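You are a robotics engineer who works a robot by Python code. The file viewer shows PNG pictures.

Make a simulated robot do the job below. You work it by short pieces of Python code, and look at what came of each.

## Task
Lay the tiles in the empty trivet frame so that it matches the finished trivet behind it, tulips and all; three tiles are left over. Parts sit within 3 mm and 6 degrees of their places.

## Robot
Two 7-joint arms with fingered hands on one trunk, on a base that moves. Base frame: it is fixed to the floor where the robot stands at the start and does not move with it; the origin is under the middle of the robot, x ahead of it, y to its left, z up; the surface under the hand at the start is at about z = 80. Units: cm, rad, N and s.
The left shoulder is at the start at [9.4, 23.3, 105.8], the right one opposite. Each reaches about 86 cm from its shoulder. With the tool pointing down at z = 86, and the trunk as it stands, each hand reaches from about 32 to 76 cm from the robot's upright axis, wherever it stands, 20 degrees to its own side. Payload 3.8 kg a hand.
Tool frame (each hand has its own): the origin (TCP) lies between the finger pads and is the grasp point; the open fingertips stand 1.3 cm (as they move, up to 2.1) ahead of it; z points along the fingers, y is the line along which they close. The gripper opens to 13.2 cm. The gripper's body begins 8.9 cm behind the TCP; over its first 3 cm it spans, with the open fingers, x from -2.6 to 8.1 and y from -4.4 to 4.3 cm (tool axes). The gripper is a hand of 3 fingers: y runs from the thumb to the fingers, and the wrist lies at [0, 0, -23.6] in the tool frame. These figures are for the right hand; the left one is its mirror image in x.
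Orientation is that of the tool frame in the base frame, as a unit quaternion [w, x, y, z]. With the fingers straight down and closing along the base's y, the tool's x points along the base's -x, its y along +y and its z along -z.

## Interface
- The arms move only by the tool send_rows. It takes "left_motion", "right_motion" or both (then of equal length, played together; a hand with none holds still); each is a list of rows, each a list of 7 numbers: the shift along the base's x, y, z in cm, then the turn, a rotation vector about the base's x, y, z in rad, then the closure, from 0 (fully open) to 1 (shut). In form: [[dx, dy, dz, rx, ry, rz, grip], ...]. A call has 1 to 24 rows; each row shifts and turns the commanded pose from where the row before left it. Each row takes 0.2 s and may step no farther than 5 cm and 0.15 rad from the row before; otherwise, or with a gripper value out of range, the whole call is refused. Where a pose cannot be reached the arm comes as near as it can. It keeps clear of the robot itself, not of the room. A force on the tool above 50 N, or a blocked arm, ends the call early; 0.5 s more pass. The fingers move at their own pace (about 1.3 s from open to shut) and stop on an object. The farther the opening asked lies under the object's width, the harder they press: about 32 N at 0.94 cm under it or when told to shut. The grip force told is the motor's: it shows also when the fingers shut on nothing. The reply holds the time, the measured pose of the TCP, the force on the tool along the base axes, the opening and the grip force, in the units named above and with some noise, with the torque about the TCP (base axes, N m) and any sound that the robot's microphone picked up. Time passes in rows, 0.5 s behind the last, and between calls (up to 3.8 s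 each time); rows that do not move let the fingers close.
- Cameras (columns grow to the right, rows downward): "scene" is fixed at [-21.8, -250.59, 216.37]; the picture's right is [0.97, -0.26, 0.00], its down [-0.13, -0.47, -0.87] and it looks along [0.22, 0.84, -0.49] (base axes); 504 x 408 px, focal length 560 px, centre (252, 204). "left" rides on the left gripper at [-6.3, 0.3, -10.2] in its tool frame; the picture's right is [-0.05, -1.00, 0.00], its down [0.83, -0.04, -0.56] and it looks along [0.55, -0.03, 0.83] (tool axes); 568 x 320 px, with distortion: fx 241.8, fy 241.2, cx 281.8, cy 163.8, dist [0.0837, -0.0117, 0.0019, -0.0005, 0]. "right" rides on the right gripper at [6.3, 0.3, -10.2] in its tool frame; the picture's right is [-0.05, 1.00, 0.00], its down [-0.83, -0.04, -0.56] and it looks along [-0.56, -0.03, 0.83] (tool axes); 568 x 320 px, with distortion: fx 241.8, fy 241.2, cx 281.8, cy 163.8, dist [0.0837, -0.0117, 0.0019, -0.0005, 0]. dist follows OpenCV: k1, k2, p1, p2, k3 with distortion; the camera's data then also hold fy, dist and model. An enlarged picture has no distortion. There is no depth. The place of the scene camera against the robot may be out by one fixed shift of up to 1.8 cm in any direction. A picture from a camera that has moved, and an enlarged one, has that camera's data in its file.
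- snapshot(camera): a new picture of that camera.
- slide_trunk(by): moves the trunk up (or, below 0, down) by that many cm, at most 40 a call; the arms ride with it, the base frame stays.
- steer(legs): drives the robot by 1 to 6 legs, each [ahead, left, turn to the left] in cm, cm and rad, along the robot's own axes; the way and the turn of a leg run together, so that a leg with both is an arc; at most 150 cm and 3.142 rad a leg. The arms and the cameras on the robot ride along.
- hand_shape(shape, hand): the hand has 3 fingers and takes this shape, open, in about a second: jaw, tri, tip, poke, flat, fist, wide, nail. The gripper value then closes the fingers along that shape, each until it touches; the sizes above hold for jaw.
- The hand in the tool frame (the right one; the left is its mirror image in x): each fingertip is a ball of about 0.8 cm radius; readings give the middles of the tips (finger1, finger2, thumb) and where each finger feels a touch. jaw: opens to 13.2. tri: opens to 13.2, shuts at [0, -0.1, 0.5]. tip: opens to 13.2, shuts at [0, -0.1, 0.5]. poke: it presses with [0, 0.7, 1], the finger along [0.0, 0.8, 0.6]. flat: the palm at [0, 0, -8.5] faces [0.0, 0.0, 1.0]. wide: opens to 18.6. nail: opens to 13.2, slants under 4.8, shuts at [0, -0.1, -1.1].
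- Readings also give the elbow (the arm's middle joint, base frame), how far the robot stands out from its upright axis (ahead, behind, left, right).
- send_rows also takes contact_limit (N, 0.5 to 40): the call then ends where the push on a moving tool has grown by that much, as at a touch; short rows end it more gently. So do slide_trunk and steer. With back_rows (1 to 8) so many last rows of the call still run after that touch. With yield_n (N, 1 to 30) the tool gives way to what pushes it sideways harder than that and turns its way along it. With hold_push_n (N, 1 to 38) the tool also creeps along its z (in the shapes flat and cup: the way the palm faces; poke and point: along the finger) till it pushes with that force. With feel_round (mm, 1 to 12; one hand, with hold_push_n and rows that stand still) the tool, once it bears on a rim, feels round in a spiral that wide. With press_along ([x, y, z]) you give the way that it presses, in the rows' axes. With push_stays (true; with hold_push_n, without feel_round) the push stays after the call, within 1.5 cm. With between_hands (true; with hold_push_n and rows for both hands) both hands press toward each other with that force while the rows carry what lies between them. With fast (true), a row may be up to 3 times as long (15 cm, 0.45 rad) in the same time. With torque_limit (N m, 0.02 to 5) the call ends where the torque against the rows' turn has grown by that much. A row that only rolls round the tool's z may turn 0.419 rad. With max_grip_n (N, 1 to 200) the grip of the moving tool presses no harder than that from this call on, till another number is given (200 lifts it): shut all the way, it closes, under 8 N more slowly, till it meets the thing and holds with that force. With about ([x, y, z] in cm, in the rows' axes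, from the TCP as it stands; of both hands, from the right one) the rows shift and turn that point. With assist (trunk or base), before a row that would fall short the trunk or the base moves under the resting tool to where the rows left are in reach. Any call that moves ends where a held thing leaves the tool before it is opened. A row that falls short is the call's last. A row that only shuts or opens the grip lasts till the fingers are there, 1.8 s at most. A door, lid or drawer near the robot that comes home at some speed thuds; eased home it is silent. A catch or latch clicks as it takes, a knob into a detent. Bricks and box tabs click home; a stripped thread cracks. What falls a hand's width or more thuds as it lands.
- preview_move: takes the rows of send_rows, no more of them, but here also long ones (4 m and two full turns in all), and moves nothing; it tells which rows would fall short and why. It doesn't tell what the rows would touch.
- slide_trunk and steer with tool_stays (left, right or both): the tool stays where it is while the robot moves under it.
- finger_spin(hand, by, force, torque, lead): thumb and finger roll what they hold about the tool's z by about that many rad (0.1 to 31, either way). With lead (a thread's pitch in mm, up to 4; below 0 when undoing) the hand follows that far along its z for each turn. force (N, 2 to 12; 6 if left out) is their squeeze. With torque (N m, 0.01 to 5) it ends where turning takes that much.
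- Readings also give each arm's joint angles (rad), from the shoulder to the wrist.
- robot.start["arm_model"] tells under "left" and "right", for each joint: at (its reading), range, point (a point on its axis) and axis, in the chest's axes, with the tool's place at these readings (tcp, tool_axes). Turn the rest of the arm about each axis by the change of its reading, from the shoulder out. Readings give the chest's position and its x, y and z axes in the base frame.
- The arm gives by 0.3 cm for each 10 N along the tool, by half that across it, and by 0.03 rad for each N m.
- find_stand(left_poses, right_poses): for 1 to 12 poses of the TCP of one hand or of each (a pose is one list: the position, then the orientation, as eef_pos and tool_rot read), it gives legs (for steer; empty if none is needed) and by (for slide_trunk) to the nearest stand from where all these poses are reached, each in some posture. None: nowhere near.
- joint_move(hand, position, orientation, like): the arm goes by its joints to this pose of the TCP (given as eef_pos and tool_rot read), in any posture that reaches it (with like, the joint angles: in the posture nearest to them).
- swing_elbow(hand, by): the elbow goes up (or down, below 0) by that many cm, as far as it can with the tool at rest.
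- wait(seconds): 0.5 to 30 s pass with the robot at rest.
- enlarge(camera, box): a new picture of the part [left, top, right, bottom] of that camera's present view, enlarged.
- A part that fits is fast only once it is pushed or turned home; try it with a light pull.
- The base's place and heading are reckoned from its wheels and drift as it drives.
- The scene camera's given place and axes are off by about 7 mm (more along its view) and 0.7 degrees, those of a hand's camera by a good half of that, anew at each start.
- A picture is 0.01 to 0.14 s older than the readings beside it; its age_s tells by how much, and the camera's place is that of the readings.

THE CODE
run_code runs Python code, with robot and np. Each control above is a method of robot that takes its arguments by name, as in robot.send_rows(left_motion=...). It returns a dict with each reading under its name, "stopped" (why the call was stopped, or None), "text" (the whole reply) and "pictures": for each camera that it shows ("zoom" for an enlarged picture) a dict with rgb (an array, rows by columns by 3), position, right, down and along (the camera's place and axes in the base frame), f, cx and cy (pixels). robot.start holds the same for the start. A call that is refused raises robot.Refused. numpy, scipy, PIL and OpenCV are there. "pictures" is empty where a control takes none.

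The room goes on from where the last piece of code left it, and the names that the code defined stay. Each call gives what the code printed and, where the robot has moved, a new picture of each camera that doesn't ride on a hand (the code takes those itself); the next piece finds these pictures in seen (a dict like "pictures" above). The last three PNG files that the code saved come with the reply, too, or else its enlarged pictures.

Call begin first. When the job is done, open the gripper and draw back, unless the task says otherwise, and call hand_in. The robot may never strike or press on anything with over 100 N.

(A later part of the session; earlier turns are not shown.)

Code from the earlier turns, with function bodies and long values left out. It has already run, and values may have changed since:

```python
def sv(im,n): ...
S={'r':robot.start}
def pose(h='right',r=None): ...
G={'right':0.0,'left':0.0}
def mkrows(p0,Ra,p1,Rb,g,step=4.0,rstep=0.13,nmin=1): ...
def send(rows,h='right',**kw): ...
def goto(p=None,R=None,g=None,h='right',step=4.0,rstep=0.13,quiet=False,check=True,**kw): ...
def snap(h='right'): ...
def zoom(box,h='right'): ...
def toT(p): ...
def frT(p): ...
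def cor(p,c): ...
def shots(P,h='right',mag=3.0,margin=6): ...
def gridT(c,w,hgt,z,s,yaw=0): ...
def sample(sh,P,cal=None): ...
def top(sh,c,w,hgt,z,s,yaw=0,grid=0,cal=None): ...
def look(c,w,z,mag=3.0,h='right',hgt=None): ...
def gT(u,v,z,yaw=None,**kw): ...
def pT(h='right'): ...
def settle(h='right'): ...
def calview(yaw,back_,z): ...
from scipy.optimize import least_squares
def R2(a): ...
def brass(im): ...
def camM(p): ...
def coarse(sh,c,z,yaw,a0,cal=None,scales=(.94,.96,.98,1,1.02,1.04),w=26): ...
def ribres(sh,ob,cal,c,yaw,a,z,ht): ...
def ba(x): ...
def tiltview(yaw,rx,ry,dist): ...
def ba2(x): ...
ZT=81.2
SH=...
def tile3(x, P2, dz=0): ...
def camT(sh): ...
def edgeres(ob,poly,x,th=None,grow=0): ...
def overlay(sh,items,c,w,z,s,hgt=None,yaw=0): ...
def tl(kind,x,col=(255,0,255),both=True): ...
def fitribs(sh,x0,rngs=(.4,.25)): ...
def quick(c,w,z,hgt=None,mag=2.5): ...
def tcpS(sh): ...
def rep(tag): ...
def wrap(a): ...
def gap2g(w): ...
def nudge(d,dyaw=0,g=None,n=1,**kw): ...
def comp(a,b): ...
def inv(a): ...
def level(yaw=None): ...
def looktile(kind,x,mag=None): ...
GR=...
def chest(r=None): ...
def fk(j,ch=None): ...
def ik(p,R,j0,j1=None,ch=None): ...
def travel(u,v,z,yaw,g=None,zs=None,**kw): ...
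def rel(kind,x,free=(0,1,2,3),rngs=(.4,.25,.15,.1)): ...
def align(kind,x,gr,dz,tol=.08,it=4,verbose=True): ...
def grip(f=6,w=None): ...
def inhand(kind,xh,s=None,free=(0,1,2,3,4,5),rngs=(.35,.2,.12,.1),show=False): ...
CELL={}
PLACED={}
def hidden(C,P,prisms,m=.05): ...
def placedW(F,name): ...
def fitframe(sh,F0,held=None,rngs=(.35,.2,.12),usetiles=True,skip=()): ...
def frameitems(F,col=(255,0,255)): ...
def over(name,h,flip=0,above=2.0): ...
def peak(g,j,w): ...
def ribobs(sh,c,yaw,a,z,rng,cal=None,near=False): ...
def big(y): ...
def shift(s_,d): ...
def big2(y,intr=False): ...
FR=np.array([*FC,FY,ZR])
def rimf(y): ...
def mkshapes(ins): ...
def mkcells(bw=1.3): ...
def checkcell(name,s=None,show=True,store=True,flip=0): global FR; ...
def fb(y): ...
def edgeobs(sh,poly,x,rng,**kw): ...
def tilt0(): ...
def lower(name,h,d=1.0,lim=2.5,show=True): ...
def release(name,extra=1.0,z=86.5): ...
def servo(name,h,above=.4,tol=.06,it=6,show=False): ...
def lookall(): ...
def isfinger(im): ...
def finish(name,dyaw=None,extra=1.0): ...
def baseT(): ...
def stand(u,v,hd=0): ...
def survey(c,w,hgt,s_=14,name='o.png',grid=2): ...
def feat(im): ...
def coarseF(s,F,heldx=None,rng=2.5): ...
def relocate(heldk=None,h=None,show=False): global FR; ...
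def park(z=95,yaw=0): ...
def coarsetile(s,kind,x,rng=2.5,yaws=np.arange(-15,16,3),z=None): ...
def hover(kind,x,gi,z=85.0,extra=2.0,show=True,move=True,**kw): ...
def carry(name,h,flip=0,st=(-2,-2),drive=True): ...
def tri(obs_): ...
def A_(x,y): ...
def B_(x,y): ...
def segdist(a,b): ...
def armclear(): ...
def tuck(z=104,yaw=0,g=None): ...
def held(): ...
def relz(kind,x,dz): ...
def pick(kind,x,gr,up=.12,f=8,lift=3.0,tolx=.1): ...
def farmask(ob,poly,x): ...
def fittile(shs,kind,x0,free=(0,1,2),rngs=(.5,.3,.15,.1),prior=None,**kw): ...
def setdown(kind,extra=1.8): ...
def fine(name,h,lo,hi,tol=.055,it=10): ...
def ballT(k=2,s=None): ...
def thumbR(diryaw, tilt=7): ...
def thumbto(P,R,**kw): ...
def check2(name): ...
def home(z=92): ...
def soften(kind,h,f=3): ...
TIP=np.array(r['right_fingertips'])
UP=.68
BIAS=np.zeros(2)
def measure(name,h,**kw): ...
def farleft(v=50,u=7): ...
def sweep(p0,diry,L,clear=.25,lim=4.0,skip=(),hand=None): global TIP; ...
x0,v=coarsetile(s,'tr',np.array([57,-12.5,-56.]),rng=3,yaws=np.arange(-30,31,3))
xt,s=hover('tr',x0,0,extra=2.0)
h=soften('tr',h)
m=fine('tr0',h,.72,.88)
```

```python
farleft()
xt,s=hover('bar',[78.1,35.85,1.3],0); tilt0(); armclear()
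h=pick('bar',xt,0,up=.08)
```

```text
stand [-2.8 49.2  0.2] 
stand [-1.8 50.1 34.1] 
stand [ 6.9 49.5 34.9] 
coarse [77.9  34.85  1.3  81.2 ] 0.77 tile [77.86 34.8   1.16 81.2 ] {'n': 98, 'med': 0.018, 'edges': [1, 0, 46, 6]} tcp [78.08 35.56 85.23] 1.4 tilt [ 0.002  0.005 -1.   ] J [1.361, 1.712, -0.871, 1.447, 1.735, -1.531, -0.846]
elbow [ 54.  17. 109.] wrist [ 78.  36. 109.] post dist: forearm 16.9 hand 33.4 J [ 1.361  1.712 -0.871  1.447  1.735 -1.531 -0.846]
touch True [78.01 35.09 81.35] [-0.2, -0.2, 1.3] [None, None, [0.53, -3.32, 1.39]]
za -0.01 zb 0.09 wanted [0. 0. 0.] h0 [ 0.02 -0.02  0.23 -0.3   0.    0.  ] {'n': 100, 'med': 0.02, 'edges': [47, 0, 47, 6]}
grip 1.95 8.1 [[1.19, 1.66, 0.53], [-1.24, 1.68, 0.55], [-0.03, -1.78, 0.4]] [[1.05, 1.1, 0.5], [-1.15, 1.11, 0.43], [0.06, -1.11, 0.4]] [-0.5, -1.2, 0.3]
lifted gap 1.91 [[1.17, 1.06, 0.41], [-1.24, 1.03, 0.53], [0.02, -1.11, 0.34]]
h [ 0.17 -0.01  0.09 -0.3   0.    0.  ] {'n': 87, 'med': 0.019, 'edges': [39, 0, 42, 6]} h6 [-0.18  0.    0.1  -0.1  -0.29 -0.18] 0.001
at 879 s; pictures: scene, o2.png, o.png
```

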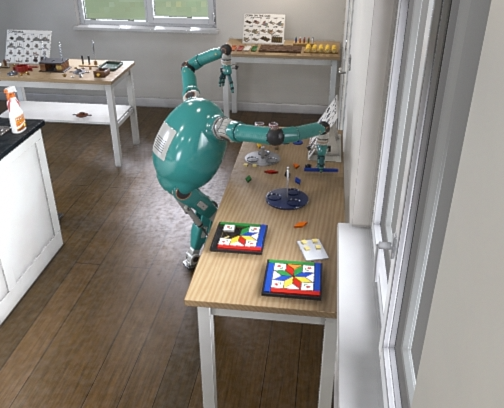

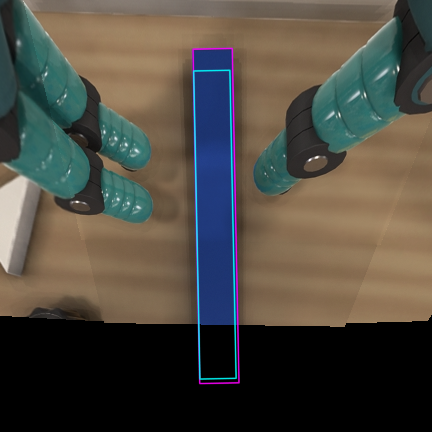

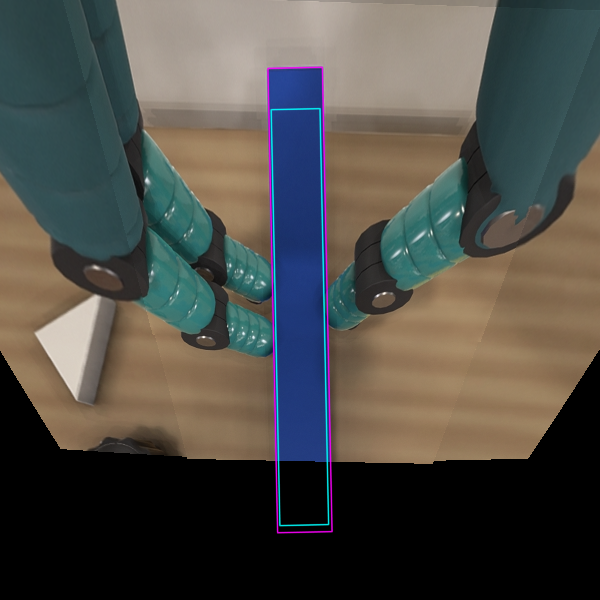

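```python
BIAS[:]=[-.05,0]; h[0]=.1
home(); held()
carry('bar180',h,flip=0,st=(-4,-3)); m=fine('bar180',h,.12,.35); print(m['ok'],S['r']['right_ft_force'])
m2=measure('bar180',h,show=True)
```

```text
stand [-2.3 49.7 35.3] 
stand [-2.  50.   0.6] 
stand [-3.8 -2.8  0.8] 
relocate [ 41.68 -33.59  -1.57  81.85] 0.44 -> [ 41.53 -33.36  -1.72  81.83] [(17, 0.006), (18, 0.002), (74, 0.03)]
Traceback (most recent call last):
  File "code24", line 13, in inhand
    x,info,_=fittile(s,kind,W(P,y),free=free,rngs=rngs,prior=[1,1,10,.15,3,3],neartop=True)
             ~~~~~~~^^^^^^^^^^^^^^^^^^^^^^^^^^^^^^^^^^^^^^^^^^^^^^^^^^^^^^^^^^^^^^^^^^^^^^^
  File "code69", line 16, in fittile
    f=least_squares(fn,x[free],loss='cauchy',f_scale=max(.025,rng/6)); x[free]=f.x
  File "code69", line 15, in fn
    xx=x.copy(); xx[free]=y; return np.concatenate([edgeres(ob,poly,xx)*w,((xx-xi)/sg)[free]*.03])
                                                    ~~~~~~~^^^^^^^^^^^^
  File "code16", line 42, in edgeres
    i=np.array([o[0] for o in ob]); lo=np.array([o[1] for o in ob]); C=np.array([o[2] for o in ob])-[x[0],x[1],x[3]]; D=np.array([o[3] for o in ob])
                                                                       ~~~~~~~~~~~~~~~~~~~~~~~~~~~~^~~~~~~~~~~~~~~~~
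ValueError: operands could not be broadcast together with shapes (0,) (3,)
at 895 s; pictures: scene, 3227_zoom.png, 3228_zoom.png, 3229_zoom.png
```

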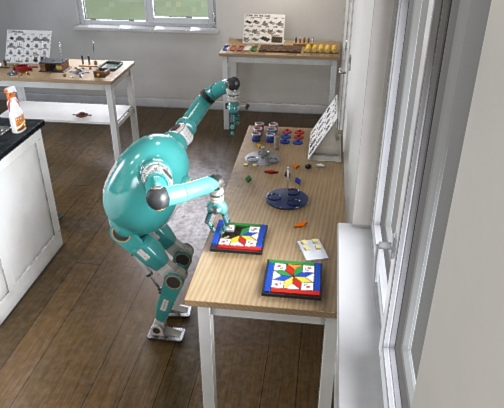

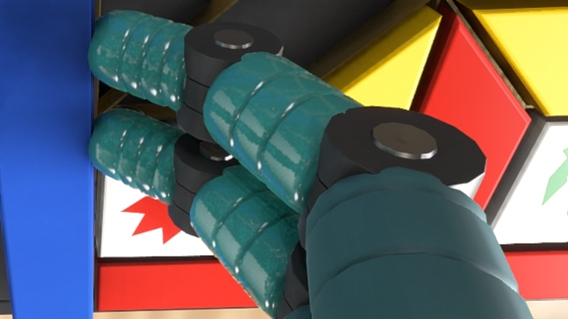

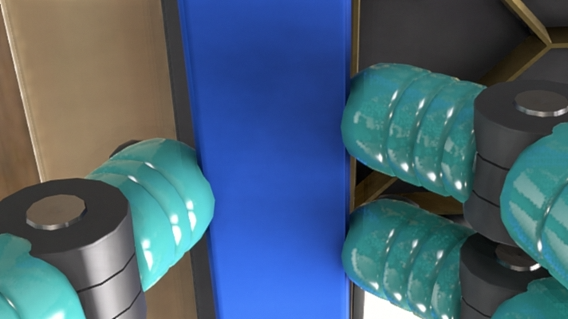

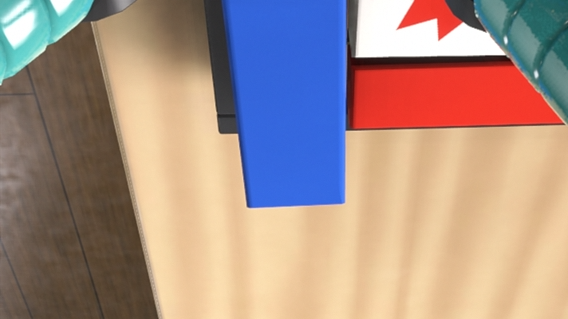

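```python
r=S['r']; print(r['right_finger_gap'],r['right_fingertips'],r.get('right_touch'),r['right_ft_force'],h,pT())
s=lookall(); h2,xx,info,s=inhand('bar',h,s,free=(0,1,2),rngs=(.6,.4,.2,.1),show=True); h6,_,info6,_=inhand('bar',h2,s,rngs=(.12,.1)); print('h',h2.round(2),info,'h6',h6.round(2),info6)
```

```text
1.87 [[1.19, 1.66, 0.53], [-1.24, 1.68, 0.55], [-0.03, -1.78, 0.4]] [[1.08, 1.07, 0.54], [-1.23, 1.03, 0.45], [-0.03, -1.04, 0.37]] [0.6, 0.6, -0.6] [ 0.1        -0.00552483  0.09137394 -0.30183889  0.          0.        ] (array([ 31.97905391, -34.03871194,  85.36      ]), np.float64(-91.54181651157619))
h [-0.23 -0.02  0.78 -0.3   0.    0.  ] {'n': 86, 'med': 0.011, 'edges': [26, 0, 41, 6]} h6 [-0.25  0.01  0.62 -0.06 -0.62  1.41] {'n': 84, 'med': 0.002, 'edges': [37, 0, 41, 6]}
at 895 s; pictures: o.png
```

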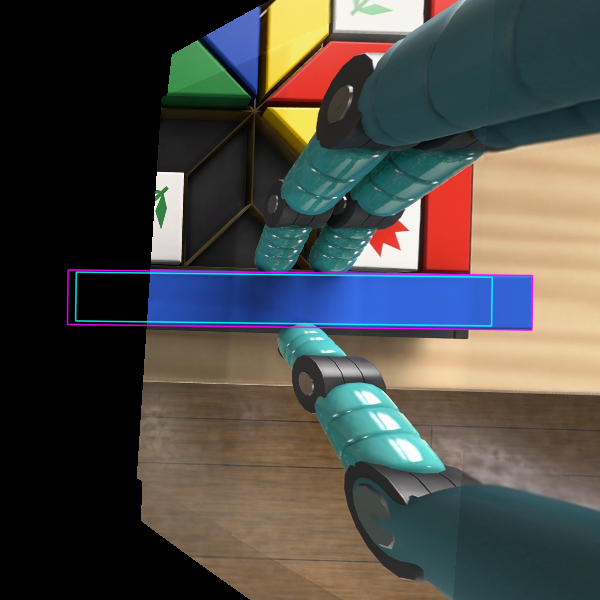

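```python
h=np.array([.05,0,.65,-.3,0,1.4])
p,R=pose(); y=pT()[1]; ax=frT([*(R2(y)@[0,1]),0]); send([[0,0,0,*map(float,ax*np.radians(-1.4)),G['right']]]); settle()
m=measure('bar180',h); print(m['x'].round(2))
```

```text
err [ 0.1 -0.5] dyaw -0.64 above 2.07 | h [-0.36 -0.01  0.41 -0.3 ] z6,tilt [-0.05 -0.05  0.77] [32, 0, 29, 0] 0.02 | F [ 41.66 -33.34  -1.81  81.83] [(19, 0.01), (8, 0.001), (56, 0.022)]
[ 32.   -33.82 -91.17  85.1   -0.25  -0.45]
at 897 s; pictures: scene, 3244_zoom.png, 3245_zoom.png, 3246_zoom.png
```

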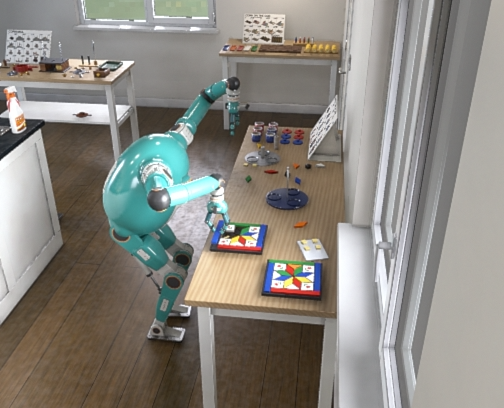

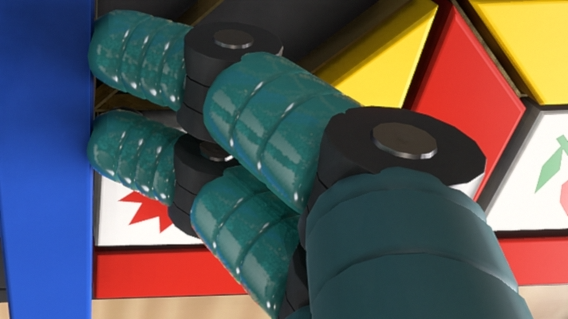

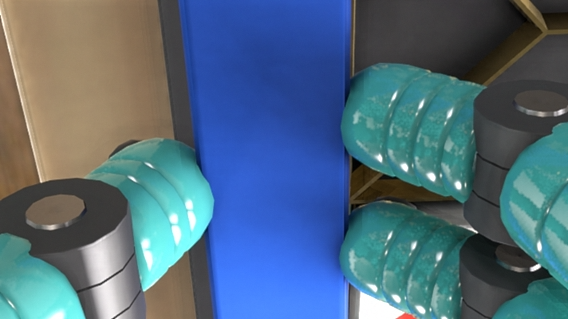

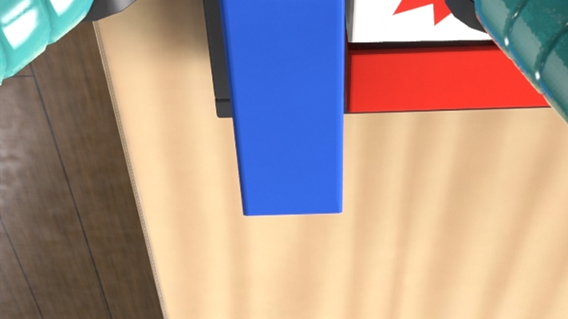

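```python
_inhand=inhand; BARX=.02
def inhand(kind,xh,s=None,free=(0,1,2,3,4,5),rngs=(.35,.2,.12,.1),show=False):
    if kind!='bar' or len(free)>3: return _inhand(kind,xh,s,free,rngs,show)
    s=s or lookall(); P,y,R=tcpS(s); h_=np.array(xh,float)
    def W(v): return np.array([*comp([P[0],P[1],y],[BARX,v[0],v[1]]),P[2]+xh[3],*(R2(y)@[xh[4],v[2]])])
    v=np.array([xh[1],xh[2],xh[5]])
    for rng in (.5,.3,.15,.1):
        ob=edgeobs(s,SH['bar'],W(v),rng,bottom=False); w=np.array([3 if o[0] in(1,3) else 1 for o in ob])
        v=least_squares(lambda v:edgeres(ob,SH['bar'],W(v),grow=.015)*w,v,loss='soft_l1',f_scale=.05).x
    res=edgeres(ob,SH['bar'],W(v)); print('  bar pitch %.2f'%v[2])
    return np.array([BARX,v[0],v[1],xh[3],xh[4],v[2]]),W(v),dict(med=round(float(np.median(abs(res))),3),edges=[sum(1 for o,r_ in zip(ob,res) if o[0]==i and abs(r_)<.06) for i in range(4)]),s
h=np.array([BARX,0,.5,-.3,0,0]); BIAS[:]=[-.07,0]
m=measure('bar180',h); print(m['x'].round(2))
```

```text
bar pitch -1.43
 err [ 0.11 -0.09] dyaw -0.49 above 2.07 | h [ 0.02 -0.02  0.27 -0.3 ] z6,tilt [-0.05 -0.15  0.77] [36, 0, 42, 6] 0.026 | F [ 41.66 -33.34  -1.8   81.83] [(19, 0.009), (8, 0.001), (56, 0.022)]
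[ 31.98 -34.2  -91.31  85.1   -1.45  -0.42]
at 897 s; pictures: 3252_zoom.png, 3253_zoom.png, 3254_zoom.png
```

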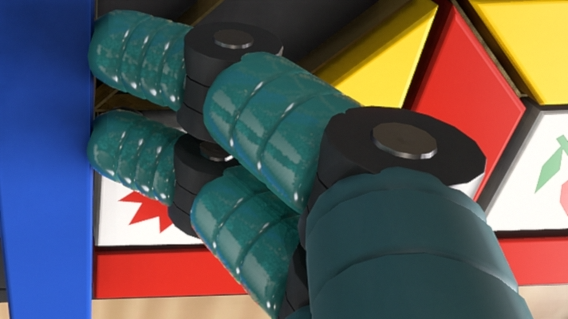

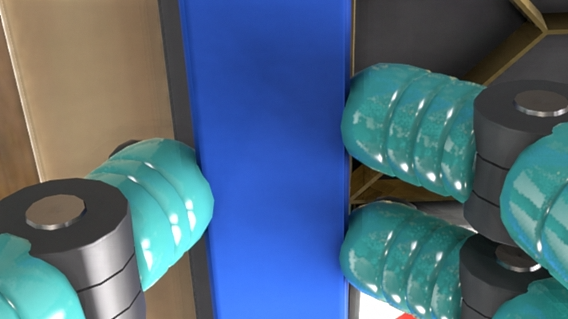

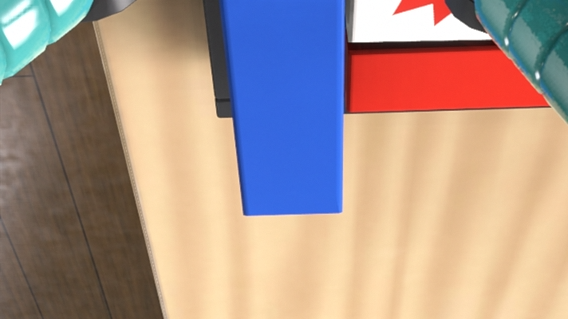

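```python
level(); settle(); settle()
m=fine('bar180',h,.15,.38); print(m['ok'],S['r']['right_ft_force'])
m2=measure('bar180',h,show=True)
```

```text
bar pitch 0.20
 err [ 0.04 -0.18] dyaw -0.43 above 2.01 | h [ 0.02 -0.02  0.26 -0.3 ] z6,tilt [-0.04 -0.18  0.81] [32, 0, 42, 6] 0.027 | F [ 41.52 -33.42  -1.65  81.84] [(19, 0.011), (17, 0.002), (54, 0.027)]
  bar pitch 0.07
 err [ 0.18 -0.07] dyaw 0.09 above 0.41 | h [ 0.02 -0.02  0.25 -0.3 ] z6,tilt [-0.02 -0.15  0.47] [39, 0, 42, 6] 0.03 | F [ 41.58 -33.52  -1.81  81.85] [(19, 0.01), (17, 0.002), (46, 0.033)]
  bar pitch 0.16
 err [ 0.01 -0.09] dyaw 0.03 above 0.25 | h [ 0.02 -0.02  0.24 -0.3 ] z6,tilt [-0.02 -0.15  0.56] [38, 0, 42, 6] 0.029 | F [ 41.59 -33.4   -1.86  81.82] [(18, 0.009), (17, 0.003), (46, 0.032)]
True [-1.3, -0.2, -2.1]
  bar pitch 0.17
 err [ 0.01 -0.09] dyaw 0.03 above 0.25 | h [ 0.02 -0.02  0.24 -0.3 ] z6,tilt [-0.02 -0.16  0.56] [38, 0, 42, 6] 0.03 | F [ 41.59 -33.4   -1.86  81.82] [(18, 0.01), (17, 0.004), (46, 0.027)]
at 900 s; pictures: scene, o.png
```

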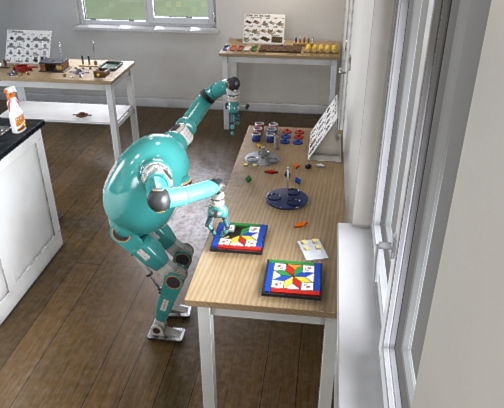

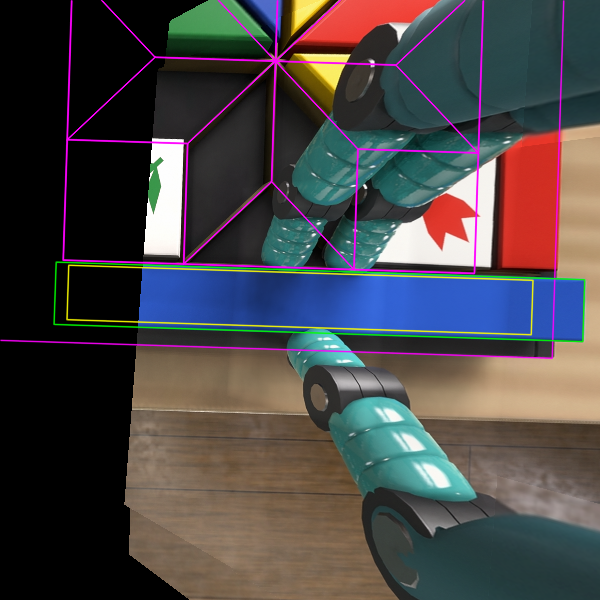

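```python
finish('bar180',extra=.9)
```

```text
released gap 2.99 [0.3, 0.0, -0.3] []
bar180 offset [ 0.13 -0.02 -0.21] {'n': 98, 'med': 0.009, 'edges': [47, 0, 3, 6]} | free: up 1.25 tilt [0.8 0.1] | F [ 41.69 -33.3   -1.78  81.87] [(30, 0.006), (20, 0.005), (60, 0.032)]
bar180 offset [ 0.04 -0.01 -0.23] {'n': 90, 'med': 0.013, 'edges': [44, 0, 18, 2]} | free: up 0.53 tilt [-0.2  1.6] | F [ 41.59 -33.34  -1.66  81.98] [(29, 0.007), (19, 0.017), (156, 0.024)]
at 909 s; pictures: scene, o.png
```

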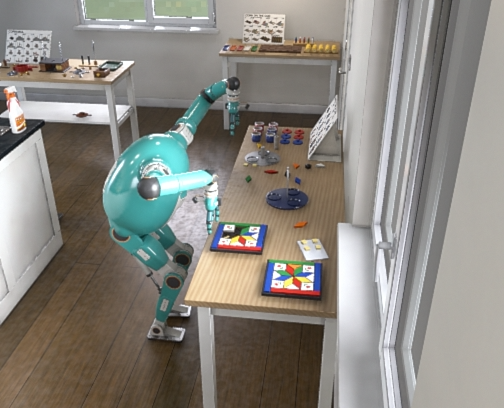

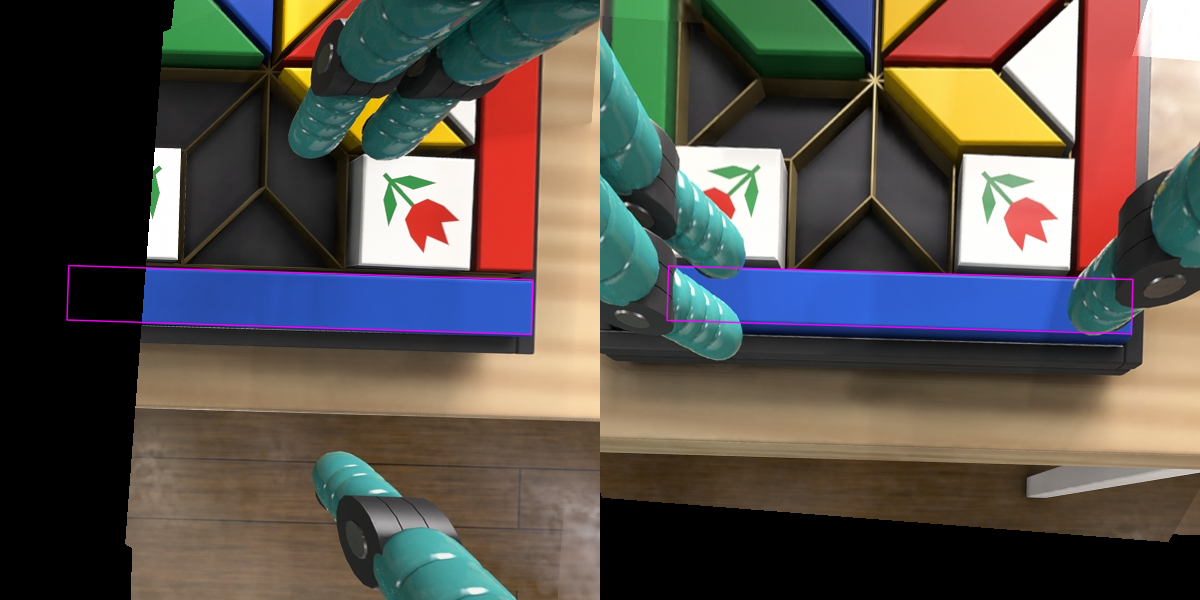

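```python
PLACED['bar180']=('bar',comp(CELL['bar180'][1],[.08,-.01,-.2]))
GR['rh']=[(*(R2(a)@[x0,0]),a) for a,x0 in [(22.5,-.48),(-22.5,.54),(202.5,-.48),(157.5,.54)]]
park(z=92); stand(-4,49)
xt,s=hover('rh',[39.6,26.5,-89.3],0,extra=1.6); tilt0()
h=pick('rh',xt,0,f=6,up=.08,tolx=.07)
```

```text
stand [-3.8 49.9 -0.2] 
coarse [ 39.23  26.23 -89.3   81.2 ] 0.94 tile [ 39.16  26.38 -90.5   81.2 ] {'n': 48, 'med': 0.011, 'edges': [12, 12, 12, 12]} tcp [39.22 26.88 85.07] -66.8 tilt [ 0.007 -0.004 -1.   ] J [1.573, 1.368, -0.843, 2.168, 1.639, -1.698, 0.768]
touch True [38.97 27.07 81.48] [0.0, -0.1, 0.9] [None, [-1.31, 3.07, 1.29], None]
za 0.27 zb 0.42 wanted [  0.48   0.   -22.5 ] h0 [  0.48  -0.   -22.64  -0.35   0.     0.  ] {'n': 48, 'med': 0.007, 'edges': [12, 12, 6, 12]}
grip 2.79 6.0 [[1.25, 2.19, 0.47], [-1.22, 2.29, 0.49], [0.05, -2.23, 0.46]] [[1.18, 1.51, 0.47], [-1.16, 1.46, 0.64], [-0.01, -1.56, 0.42]] [-0.5, 0.3, -0.6]
lifted gap 2.78 [[1.15, 1.49, 0.47], [-1.17, 1.53, 0.51], [0.07, -1.56, 0.41]]
h [  0.5    0.03 -22.82  -0.35   0.     0.  ] {'n': 52, 'med': 0.013, 'edges': [12, 7, 22, 11]} h6 [  0.57   0.04 -23.01  -0.44  -0.3   -0.42] 0.006
at 929 s; pictures: scene, o2.png, o.png
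```

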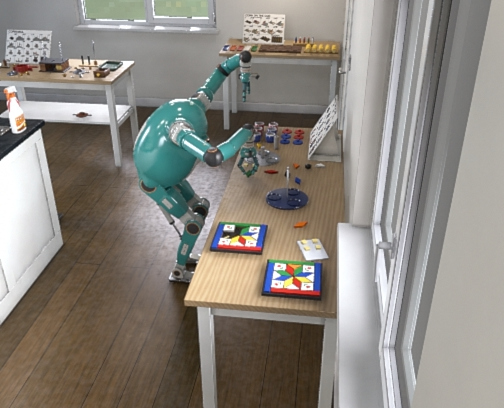

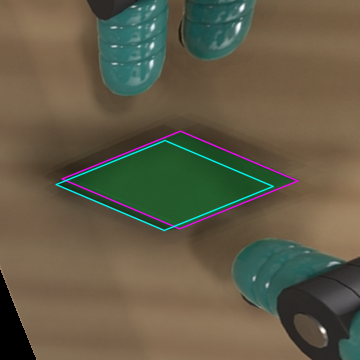

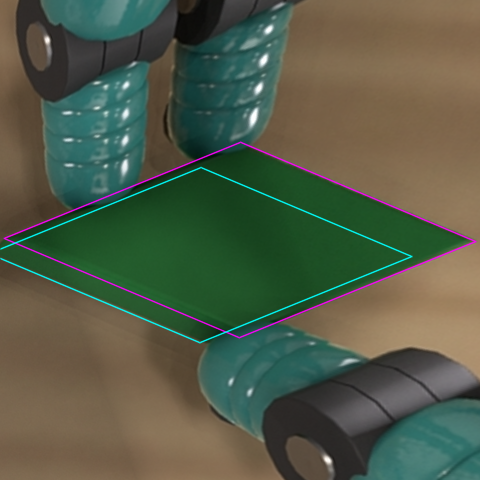

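```python
h[3]=-.41; h[0]=.54; BIAS[:]=[.06,0]
carry('rh157',h,flip=180,st=(-4,-3)); h=soften('rh',h,3.5); m=fine('rh157',h,.6,.8); print(m['ok'],m['e'],S['r']['right_ft_force'],S['r'].get('right_touch'))
if m['ok']: finish('rh157',extra=.9)
```

```text
stand [-4.  -1.9 -0.5] 
relocate [ 41.65 -33.48  -1.72  81.84] 0.39 -> [ 41.55 -33.32  -1.96  81.88] [(13, 0.003), (24, 0.007), (154, 0.013)]
soft 3.6 2.71 h [  0.58   0.03 -22.88  -0.41   0.     0.  ] {'n': 51, 'med': 0.006, 'edges': [11, 6, 23, 9]} h6 [  0.55   0.03 -22.81  -0.37   0.26  -0.02]
 err [ 0.13 -0.05] dyaw 0.31 above 1.94 | h [  0.58   0.03 -22.86  -0.41] z6,tilt [-0.37 -0.19  0.01] [11, 6, 24, 11] 0.006 | F [ 41.63 -33.3   -2.04  81.93] [(12, 0.017), (10, 0.002), (155, 0.014)]
 err [-0.2   0.23] dyaw 0.27 above 0.94 | h [  0.58   0.01 -22.74  -0.41] z6,tilt [-0.41  0.08 -0.19] [12, 4, 24, 11] 0.003 | F [ 41.45 -33.27  -1.94  81.92] [(12, 0.011), (9, 0.007), (149, 0.016)]
 err [ 0.01 -0.02] dyaw 0.16 above 0.68 | h [  0.58   0.01 -22.73  -0.41] z6,tilt [-0.39  0.22 -0.35] [12, 2, 24, 10] 0.003 | F [ 41.54 -33.31  -1.99  81.87] [(6, 0.015), (9, 0.005), (145, 0.012)]
 err [ 0.01 -0.02] dyaw 0.18 above 0.67 | h [  0.58   0.01 -22.73  -0.41] z6,tilt [-0.38  0.09 -0.21] [12, 2, 24, 10] 0.003 | F [ 41.54 -33.31  -1.99  81.87] [(6, 0.014), (9, 0.005), (145, 0.013)]
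 err [-0.12  0.06] dyaw 0.23 above 0.66 | h [  0.58   0.01 -22.7   -0.41] z6,tilt [-0.39  0.2  -0.13] [12, 3, 24, 10] 0.002 | F [ 41.47 -33.26  -1.99  81.79] [(11, 0.01), (8, 0.005), (142, 0.013)]
 err [-0.11 -0.03] dyaw 0.25 above 0.75 | h [  0.58   0.01 -22.77  -0.41] z6,tilt [-0.38  0.02 -0.31] [12, 2, 24, 9] 0.004 | F [ 41.56 -33.41  -2.09  81.88] [(12, 0.016), (9, 0.012), (143, 0.013)]
True [-0.04599761 -0.02776352] [-0.3, 0.6, -0.3] [[1.25, 1.53, 0.49], [-1.28, 1.46, 0.5], [-0.1, -1.52, 0.5]]
released gap 3.76 [-0.2, -0.5, 0.1] []
rh157 offset [-0.03  0.01 -0.43] {'n': 35, 'med': 0.009, 'edges': [0, 11, 12, 12]} | free: up 0.83 tilt [-0.9  0.7] | F [ 41.57 -33.31  -1.97  81.78] [(12, 0.006), (18, 0.009), (178, 0.012)]
rh157 offset [-0.    0.01 -0.03] {'n': 48, 'med': 0.017, 'edges': [12, 12, 12, 12]} | free: up 0.87 tilt [ 0.2 -0.2] | F [ 41.58 -33.3   -1.92  81.93] [(12, 0.016), (23, 0.003), (165, 0.036)]
at 952 s; pictures: scene, o.png
```

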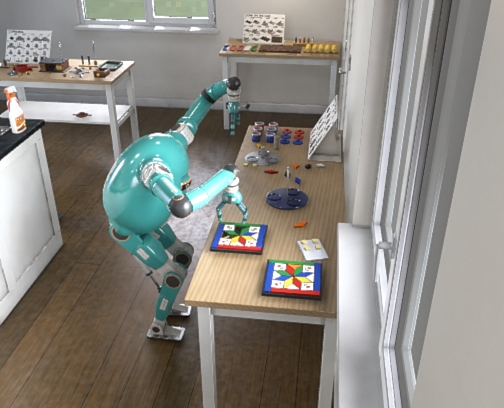

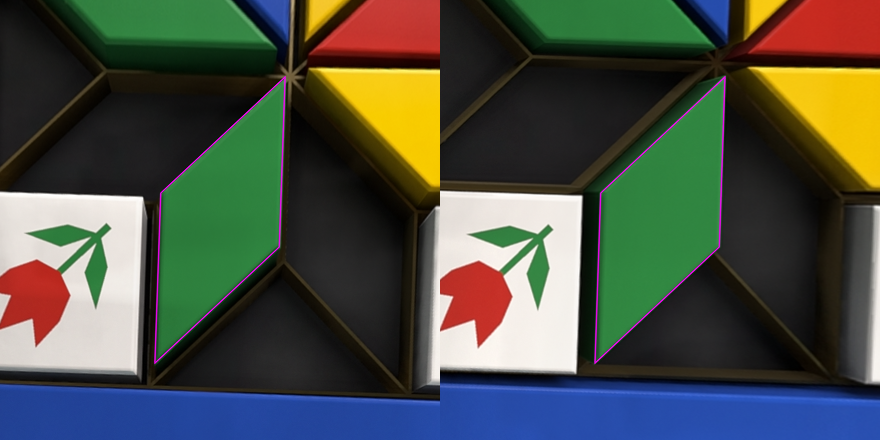

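```python
park(z=94); stand(-2,58)
xt,s=hover('rh',[51,36,0],0,extra=1.6); tilt0()
h=pick('rh',xt,0,f=6,up=.08,tolx=.07)
```

```text
stand [-2.7 56.9 -0.1] 
coarse [50.93 36.43  0.   81.2 ] 0.95 tile [50.85 36.4  -1.19 81.2 ] {'n': 48, 'med': 0.006, 'edges': [12, 12, 12, 12]} tcp [50.47 35.74 84.79] 22.4 tilt [ 0.     0.001 -1.   ] J [1.672, 1.15, -0.902, 1.761, 1.534, -1.758, -0.988]
touch True [50.6  36.36 81.38] [0.8, -1.0, 0.1] [None, [-0.99, 3.09, 1.51], None]
za 0.28 zb 0.38 wanted [  0.48   0.   -22.5 ] h0 [  0.51   0.04 -22.12  -0.3    0.     0.  ] {'n': 48, 'med': 0.008, 'edges': [12, 11, 6, 12]}
grip 2.87 6.1 [[1.2, 2.31, 0.52], [-1.14, 2.19, 0.45], [0.02, -2.2, 0.37]] [[1.17, 1.47, 0.54], [-1.25, 1.52, 0.5], [-0.01, -1.47, 0.39]] [-0.2, -0.6, 0.3]
lifted gap 2.72 [[1.1, 1.46, 0.52], [-1.18, 1.54, 0.45], [0.03, -1.47, 0.49]]
h [  0.51   0.04 -22.5   -0.3    0.     0.  ] {'n': 56, 'med': 0.009, 'edges': [12, 7, 17, 11]} h6 [  0.57   0.03 -22.64  -0.39   1.68  -0.72] 0.007
at 972 s; pictures: scene, o2.png, o.png
```

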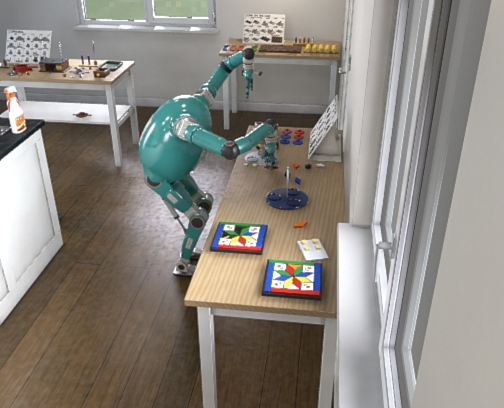

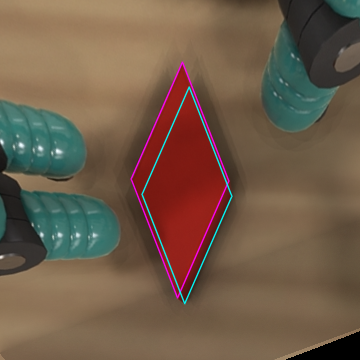

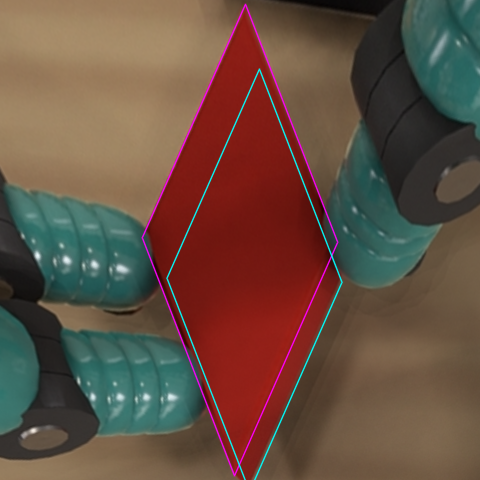

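```python
h[3]=-.36; h[0]=.55; BIAS[:]=[.09,0]
carry('rh112',h,flip=180,st=(-3,-3)); h=soften('rh',h,3.5); m=fine('rh112',h,.62,.82); print(m['ok'],m['e'],S['r']['right_ft_force'],S['r'].get('right_touch'))
if m['ok']: finish('rh112',extra=.9,dyaw=90)
```

```text
stand [-2.8 -3.2 -0.4] 
relocate [ 41.67 -33.45  -1.96  81.87] 0.33 -> [ 41.62 -33.4   -2.02  81.83] [(5, 0.004), (41, 0.004), (157, 0.028)]
soft 3.6 2.74 h [  0.64   0.04 -22.5   -0.36   0.     0.  ] {'n': 59, 'med': 0.023, 'edges': [12, 11, 24, 9]} h6 [  0.56   0.05 -22.6   -0.3   -0.36  -1.1 ]
 err [-0.02 -0.01] dyaw -0.18 above 2.00 | h [  0.62   0.04 -22.49  -0.36] z6,tilt [-0.32 -0.51 -1.34] [12, 10, 24, 10] 0.02 | F [ 41.8  -33.41  -2.06  81.92] [(6, 0.012), (37, 0.003), (166, 0.034)]
 err [-0.02  0.09] dyaw -0.26 above 0.94 | h [  0.6    0.05 -22.43  -0.36] z6,tilt [-0.33 -0.5  -0.99] [12, 7, 24, 11] 0.014 | F [ 41.66 -33.38  -2.07  81.89] [(5, 0.006), (37, 0.004), (166, 0.029)]
 err [-0.02  0.  ] dyaw -0.25 above 0.80 | h [  0.6    0.04 -22.39  -0.36] z6,tilt [-0.33 -0.28 -0.73] [12, 6, 24, 10] 0.012 | F [ 41.67 -33.52  -1.97  81.78] [(5, 0.018), (37, 0.005), (163, 0.027)]
 err [-0.02  0.09] dyaw -0.31 above 0.70 | h [  0.61   0.04 -22.38  -0.36] z6,tilt [-0.32 -0.31 -0.74] [12, 7, 24, 10] 0.012 | F [ 41.58 -33.41  -2.11  81.85] [(5, 0.011), (35, 0.005), (165, 0.038)]
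True [0.04120352 0.02483479] [0.2, -0.2, -0.3] [[1.08, 1.47, 0.48], [-1.12, 1.54, 0.52], [0.01, -1.53, 0.38]]
released gap 3.75 [0.2, -0.5, 0.3] []
rh112 offset [ 0.06 -0.    0.94] {'n': 34, 'med': 0.01, 'edges': [0, 8, 12, 12]} | free: up 0.68 tilt [-3.8  1.1] | F [ 41.72 -33.41  -2.03  81.89] [(1, 0.001), (31, 0.005), (202, 0.032)]
rh112 offset [ 0.28 -0.02  2.54] {'n': 36, 'med': 0.028, 'edges': [4, 5, 12, 3]} | free: up 1.26 tilt [-1.7 11.5] | F [ 41.58 -33.46  -2.11  81.93] [(4, 0.03), (32, 0.003), (153, 0.018)]
at 997 s; pictures: scene, o.png
```

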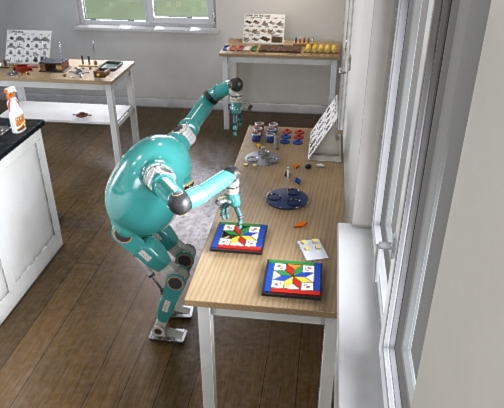

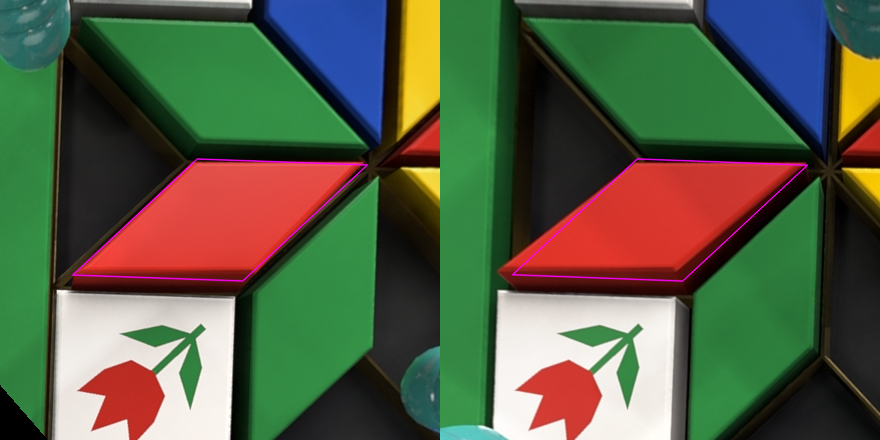

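```python
sweep((-4.8,4.9),0,1.45,skip=('rh112',)); check2('rh112')
```

```text
thumb off [ 0.17  0.03 -1.62] [0.4, -0.8, 0.6]
  thumb off [-0.05  0.03 -0.22] [0.1, 0.3, 0.5]
  thumb off [ 0.06  0.06 -0.05] [0.6, 0.3, 1.0]
push stopped False [-0.5, -0.9, 0.8] None
rh112 offset [ 0.06  0.01 -0.92] {'n': 48, 'med': 0.006, 'edges': [12, 12, 12, 12]} | free: up 0.72 tilt [-0.2  1.2] | F [ 41.56 -33.41  -2.04  81.85] [(5, 0.008), (25, 0.004), (198, 0.024)]
rh112 offset [ 0.04  0.04 -0.83] {'n': 47, 'med': 0.016, 'edges': [5, 11, 12, 12]} | free: up 0.86 tilt [-0.9 -0.9] | F [ 41.69 -33.53  -2.14  81.95] [(6, 0.003), (21, 0.01), (194, 0.017)]
at 1019 s; pictures: scene, o.png
```

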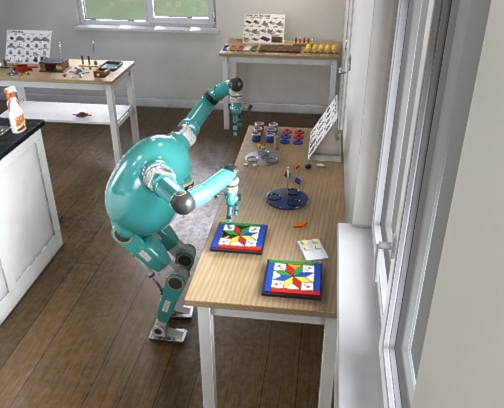

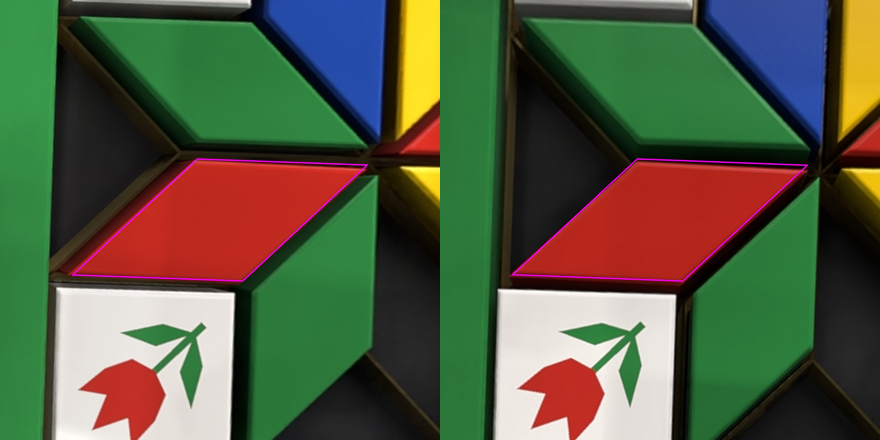

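```python
PLACED['rh112']=('rh',comp(CELL['rh112'][1],[.05,.02,-.8]))
farleft(v=50,u=2)
xt,s=hover('rh',[65.6,26.9,-70],0,extra=1.6); tilt0(); armclear()
h=pick('rh',xt,0,f=6,up=.08,tolx=.07)
```

```text
stand [-2.8 49.7  0.4] 
stand [-1.8 50.  34.5] 
stand [ 2.2 49.8 34.5] 
coarse [ 65.73  26.23 -73.    81.2 ] 0.94 tile [ 65.68  26.31 -72.3   81.2 ] {'n': 48, 'med': 0.01, 'edges': [12, 12, 12, 12]} tcp [65.08 27.04 85.1 ] -47.4 tilt [ 0.001  0.    -1.   ] J [1.339, 2.108, -1.133, 1.792, 1.944, -1.251, -0.075]
elbow [ 41.  12. 117.] wrist [ 65.  27. 109.] post dist: forearm 20.5 hand 20.9 J [ 1.339  2.108 -1.133  1.792  1.944 -1.251 -0.075]
touch True [65.3  26.94 81.44] [-0.6, 0.1, 0.9] None
za 0.28 zb 0.33 wanted [  0.48   0.   -22.5 ] h0 [  0.54  -0.02 -22.11  -0.25   0.     0.  ] {'n': 48, 'med': 0.006, 'edges': [12, 12, 0, 12]}
grip 2.59 6.1 [[1.21, 2.11, 0.65], [-1.14, 2.1, 0.46], [-0.03, -2.19, 0.38]] [[1.14, 1.51, 0.63], [-1.17, 1.45, 0.55], [-0.1, -1.45, 0.36]] [-0.5, 0.1, 0.6]
lifted gap 2.59 [[1.07, 1.52, 0.46], [-1.17, 1.53, 0.49], [-0.02, -1.46, 0.3]]
h [  0.53   0.02 -21.74  -0.25   0.     0.  ] {'n': 53, 'med': 0.015, 'edges': [12, 6, 18, 11]} h6 [  0.63   0.01 -21.88  -0.39   0.67  -0.66] 0.005
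at 1043 s; pictures: scene, o2.png, o.png
```

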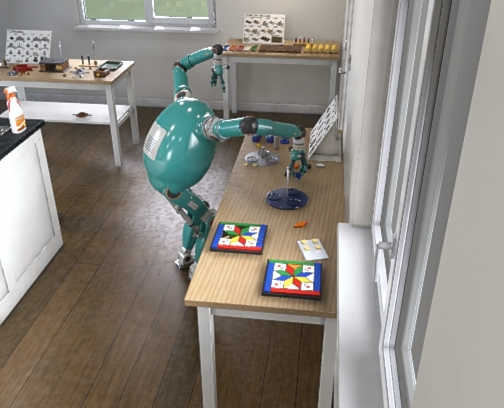

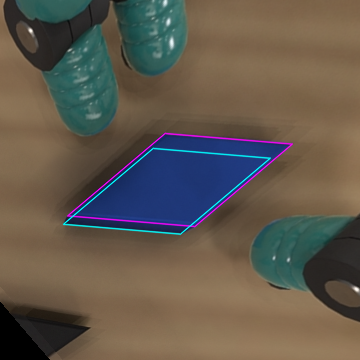

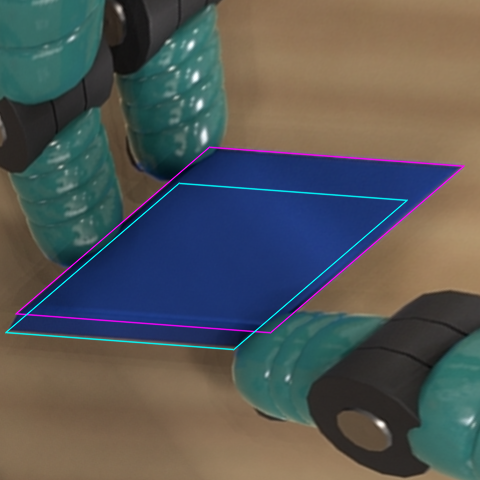

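```python
h[3]=-.33; h[0]=.58; BIAS[:]=[.11,.04]
home(); held()
carry('rh202',h,flip=180,st=(-4,-3)); h=soften('rh',h,3.5); m=fine('rh202',h,.66,.84,tol=.045); print(m['ok'],m['e'],S['r']['right_ft_force'],S['r'].get('right_touch'))
if m['ok']: finish('rh202',extra=.9)
```

```text
stand [-2.1 49.8 34.3] 
stand [-2.1 49.6 -0.2] 
stand [-3.5 -2.  -0.1] 
relocate [ 41.49 -33.52  -2.02  81.84] 0.36 -> [ 41.43 -33.65  -2.35  81.83] [(0, 0), (38, 0.003), (183, 0.026)]
soft 3.6 2.59 h [  0.63   0.01 -21.86  -0.33   0.     0.  ] {'n': 51, 'med': 0.012, 'edges': [12, 6, 22, 11]} h6 [  0.67   0.   -21.75  -0.38   0.72  -0.44]
 err [0.12 0.  ] dyaw -0.07 above 1.76 | h [  0.62   0.02 -21.87  -0.33] z6,tilt [-0.35  0.37 -0.93] [12, 6, 24, 11] 0.01 | F [ 41.44 -33.5   -2.27  81.82] [(0, 0), (33, 0.005), (182, 0.021)]
 err [-0.08 -0.2 ] dyaw 0.00 above 1.10 | h [  0.62   0.01 -21.92  -0.33] z6,tilt [-0.36 -0.08 -0.75] [12, 6, 22, 11] 0.01 | F [ 41.46 -33.62  -2.23  81.9 ] [(0, 0), (31, 0.006), (183, 0.03)]
 err [-0.1  -0.02] dyaw -0.00 above 0.76 | h [  0.62   0.01 -21.93  -0.33] z6,tilt [-0.35 -0.06 -0.44] [12, 6, 20, 11] 0.007 | F [ 41.34 -33.67  -2.31  81.95] [(0, 0), (31, 0.004), (175, 0.022)]
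 err [-0.08 -0.11] dyaw -0.01 above 0.74 | h [  0.62   0.01 -21.95  -0.33] z6,tilt [-0.35 -0.09 -0.67] [12, 6, 21, 11] 0.008 | F [ 41.46 -33.52  -2.32  81.93] [(0, 0), (31, 0.003), (179, 0.023)]
True [-0.02623166 -0.01067854] [-0.3, -1.1, 0.0] [[1.17, 1.57, 0.5], [-1.22, 1.52, 0.47], [-0.09, -1.53, 0.37]]
released gap 3.7 [1.2, 0.1, 1.2] []
rh202 offset [-0.   -0.14  0.92] {'n': 34, 'med': 0.018, 'edges': [0, 7, 12, 12]} | free: up 0.69 tilt [-1.  -3.7] | F [ 41.5  -33.6   -2.24  81.87] [(0, 0), (26, 0.004), (208, 0.022)]
rh202 offset [-0.34 -0.25 -0.33] {'n': 23, 'med': 0.032, 'edges': [0, 4, 7, 6]} | free: up 0.76 tilt [-16.    0.1] | F [ 41.62 -33.53  -2.39  81.72] [(0, 0), (32, 0.002), (197, 0.021)]
at 1072 s; pictures: scene, o.png
```

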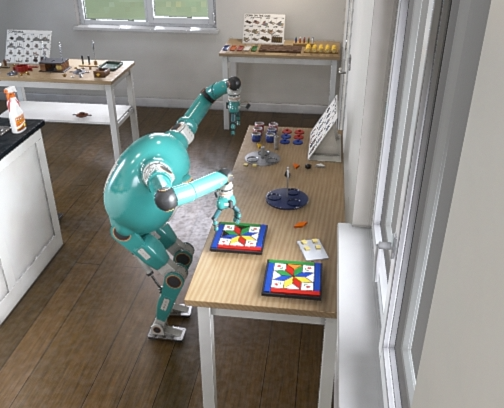

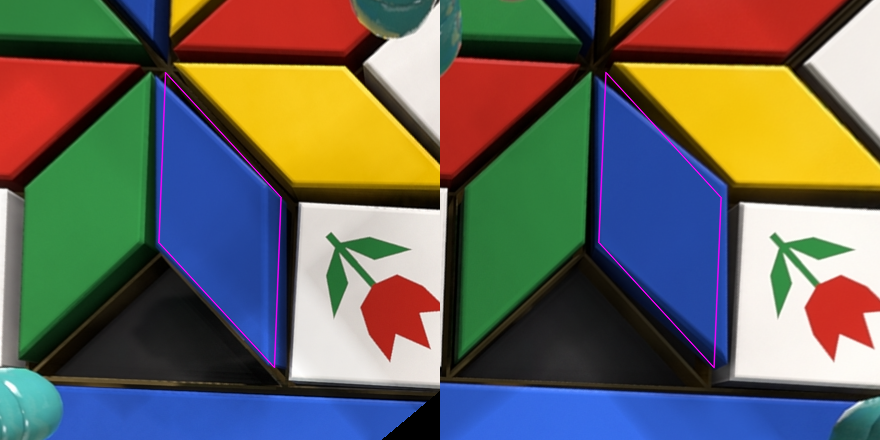

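```python
sweep((-4.9,-4.8),90,1.45,skip=('rh202',)); check2('rh202')
```

```text
thumb off [-0.13  0.19 -1.52] [1.2, 0.6, -0.2]
  thumb off [ 0.18  0.06 -0.25] [0.1, 0.3, 0.9]
  thumb off [ 0.08 -0.02 -0.05] [0.0, 0.6, 1.3]
push stopped False [0.5, 0.2, 0.3] [None, None, [0.52, -3.77, 1.38]]
rh202 offset [0.03 0.   0.1 ] {'n': 44, 'med': 0.005, 'edges': [8, 12, 11, 0]} | free: up 0.66 tilt [2.2 1.4] | F [ 41.37 -33.55  -2.4   81.93] [(0, 0), (30, 0.011), (200, 0.018)]
rh202 offset [ 0.   -0.05 -0.12] {'n': 48, 'med': 0.015, 'edges': [12, 12, 12, 12]} | free: up 0.85 tilt [0. 0.] | F [ 41.46 -33.71  -2.36  81.86] [(0, 0), (19, 0.007), (163, 0.031)]
at 1091 s; pictures: scene, o.png
```

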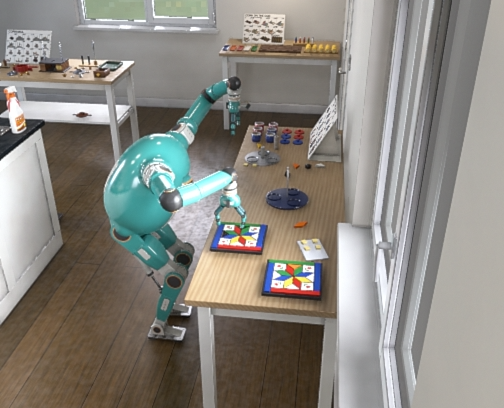

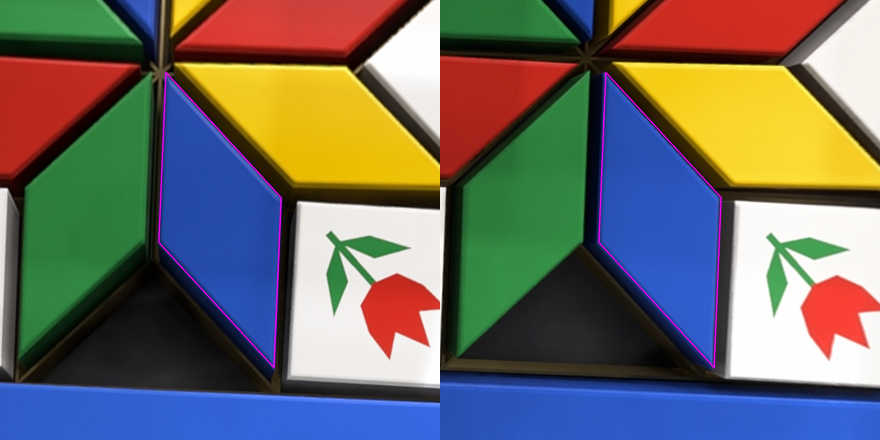

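```python
farleft(v=62,u=4)
xt,s=hover('tr',[64.4,44.4,-75],0,extra=1.4,z=86.5); tilt0(); armclear()
sv(top(lookall(),xt[:2]+[3,0],18,18,ZT,30,grid=1),'o.png')
```

```text
stand [-1.7 64.9 -0.9] 
stand [-2.6 61.9 35.3] 
stand [ 4.5 62.3 35.2] 
coarse [ 64.42  44.62 -75.    81.2 ] 0.95 tile [ 64.44  44.55 -76.44  81.2 ] {'n': 41, 'med': 0.006, 'edges': [12, 17, 12]} tcp [64.24 44.3  86.66] -74.8 tilt [ 0.001  0.003 -1.   ] J [1.286, 2.14, -0.983, 1.944, 1.951, -1.279, 0.578]
elbow [ 43.  25. 118.] wrist [ 64.  44. 110.] post dist: forearm 31.6 hand 37.9 J [ 1.286  2.14  -0.983  1.944  1.951 -1.279  0.578]
at 1111 s; pictures: scene, o2.png, o.png
```

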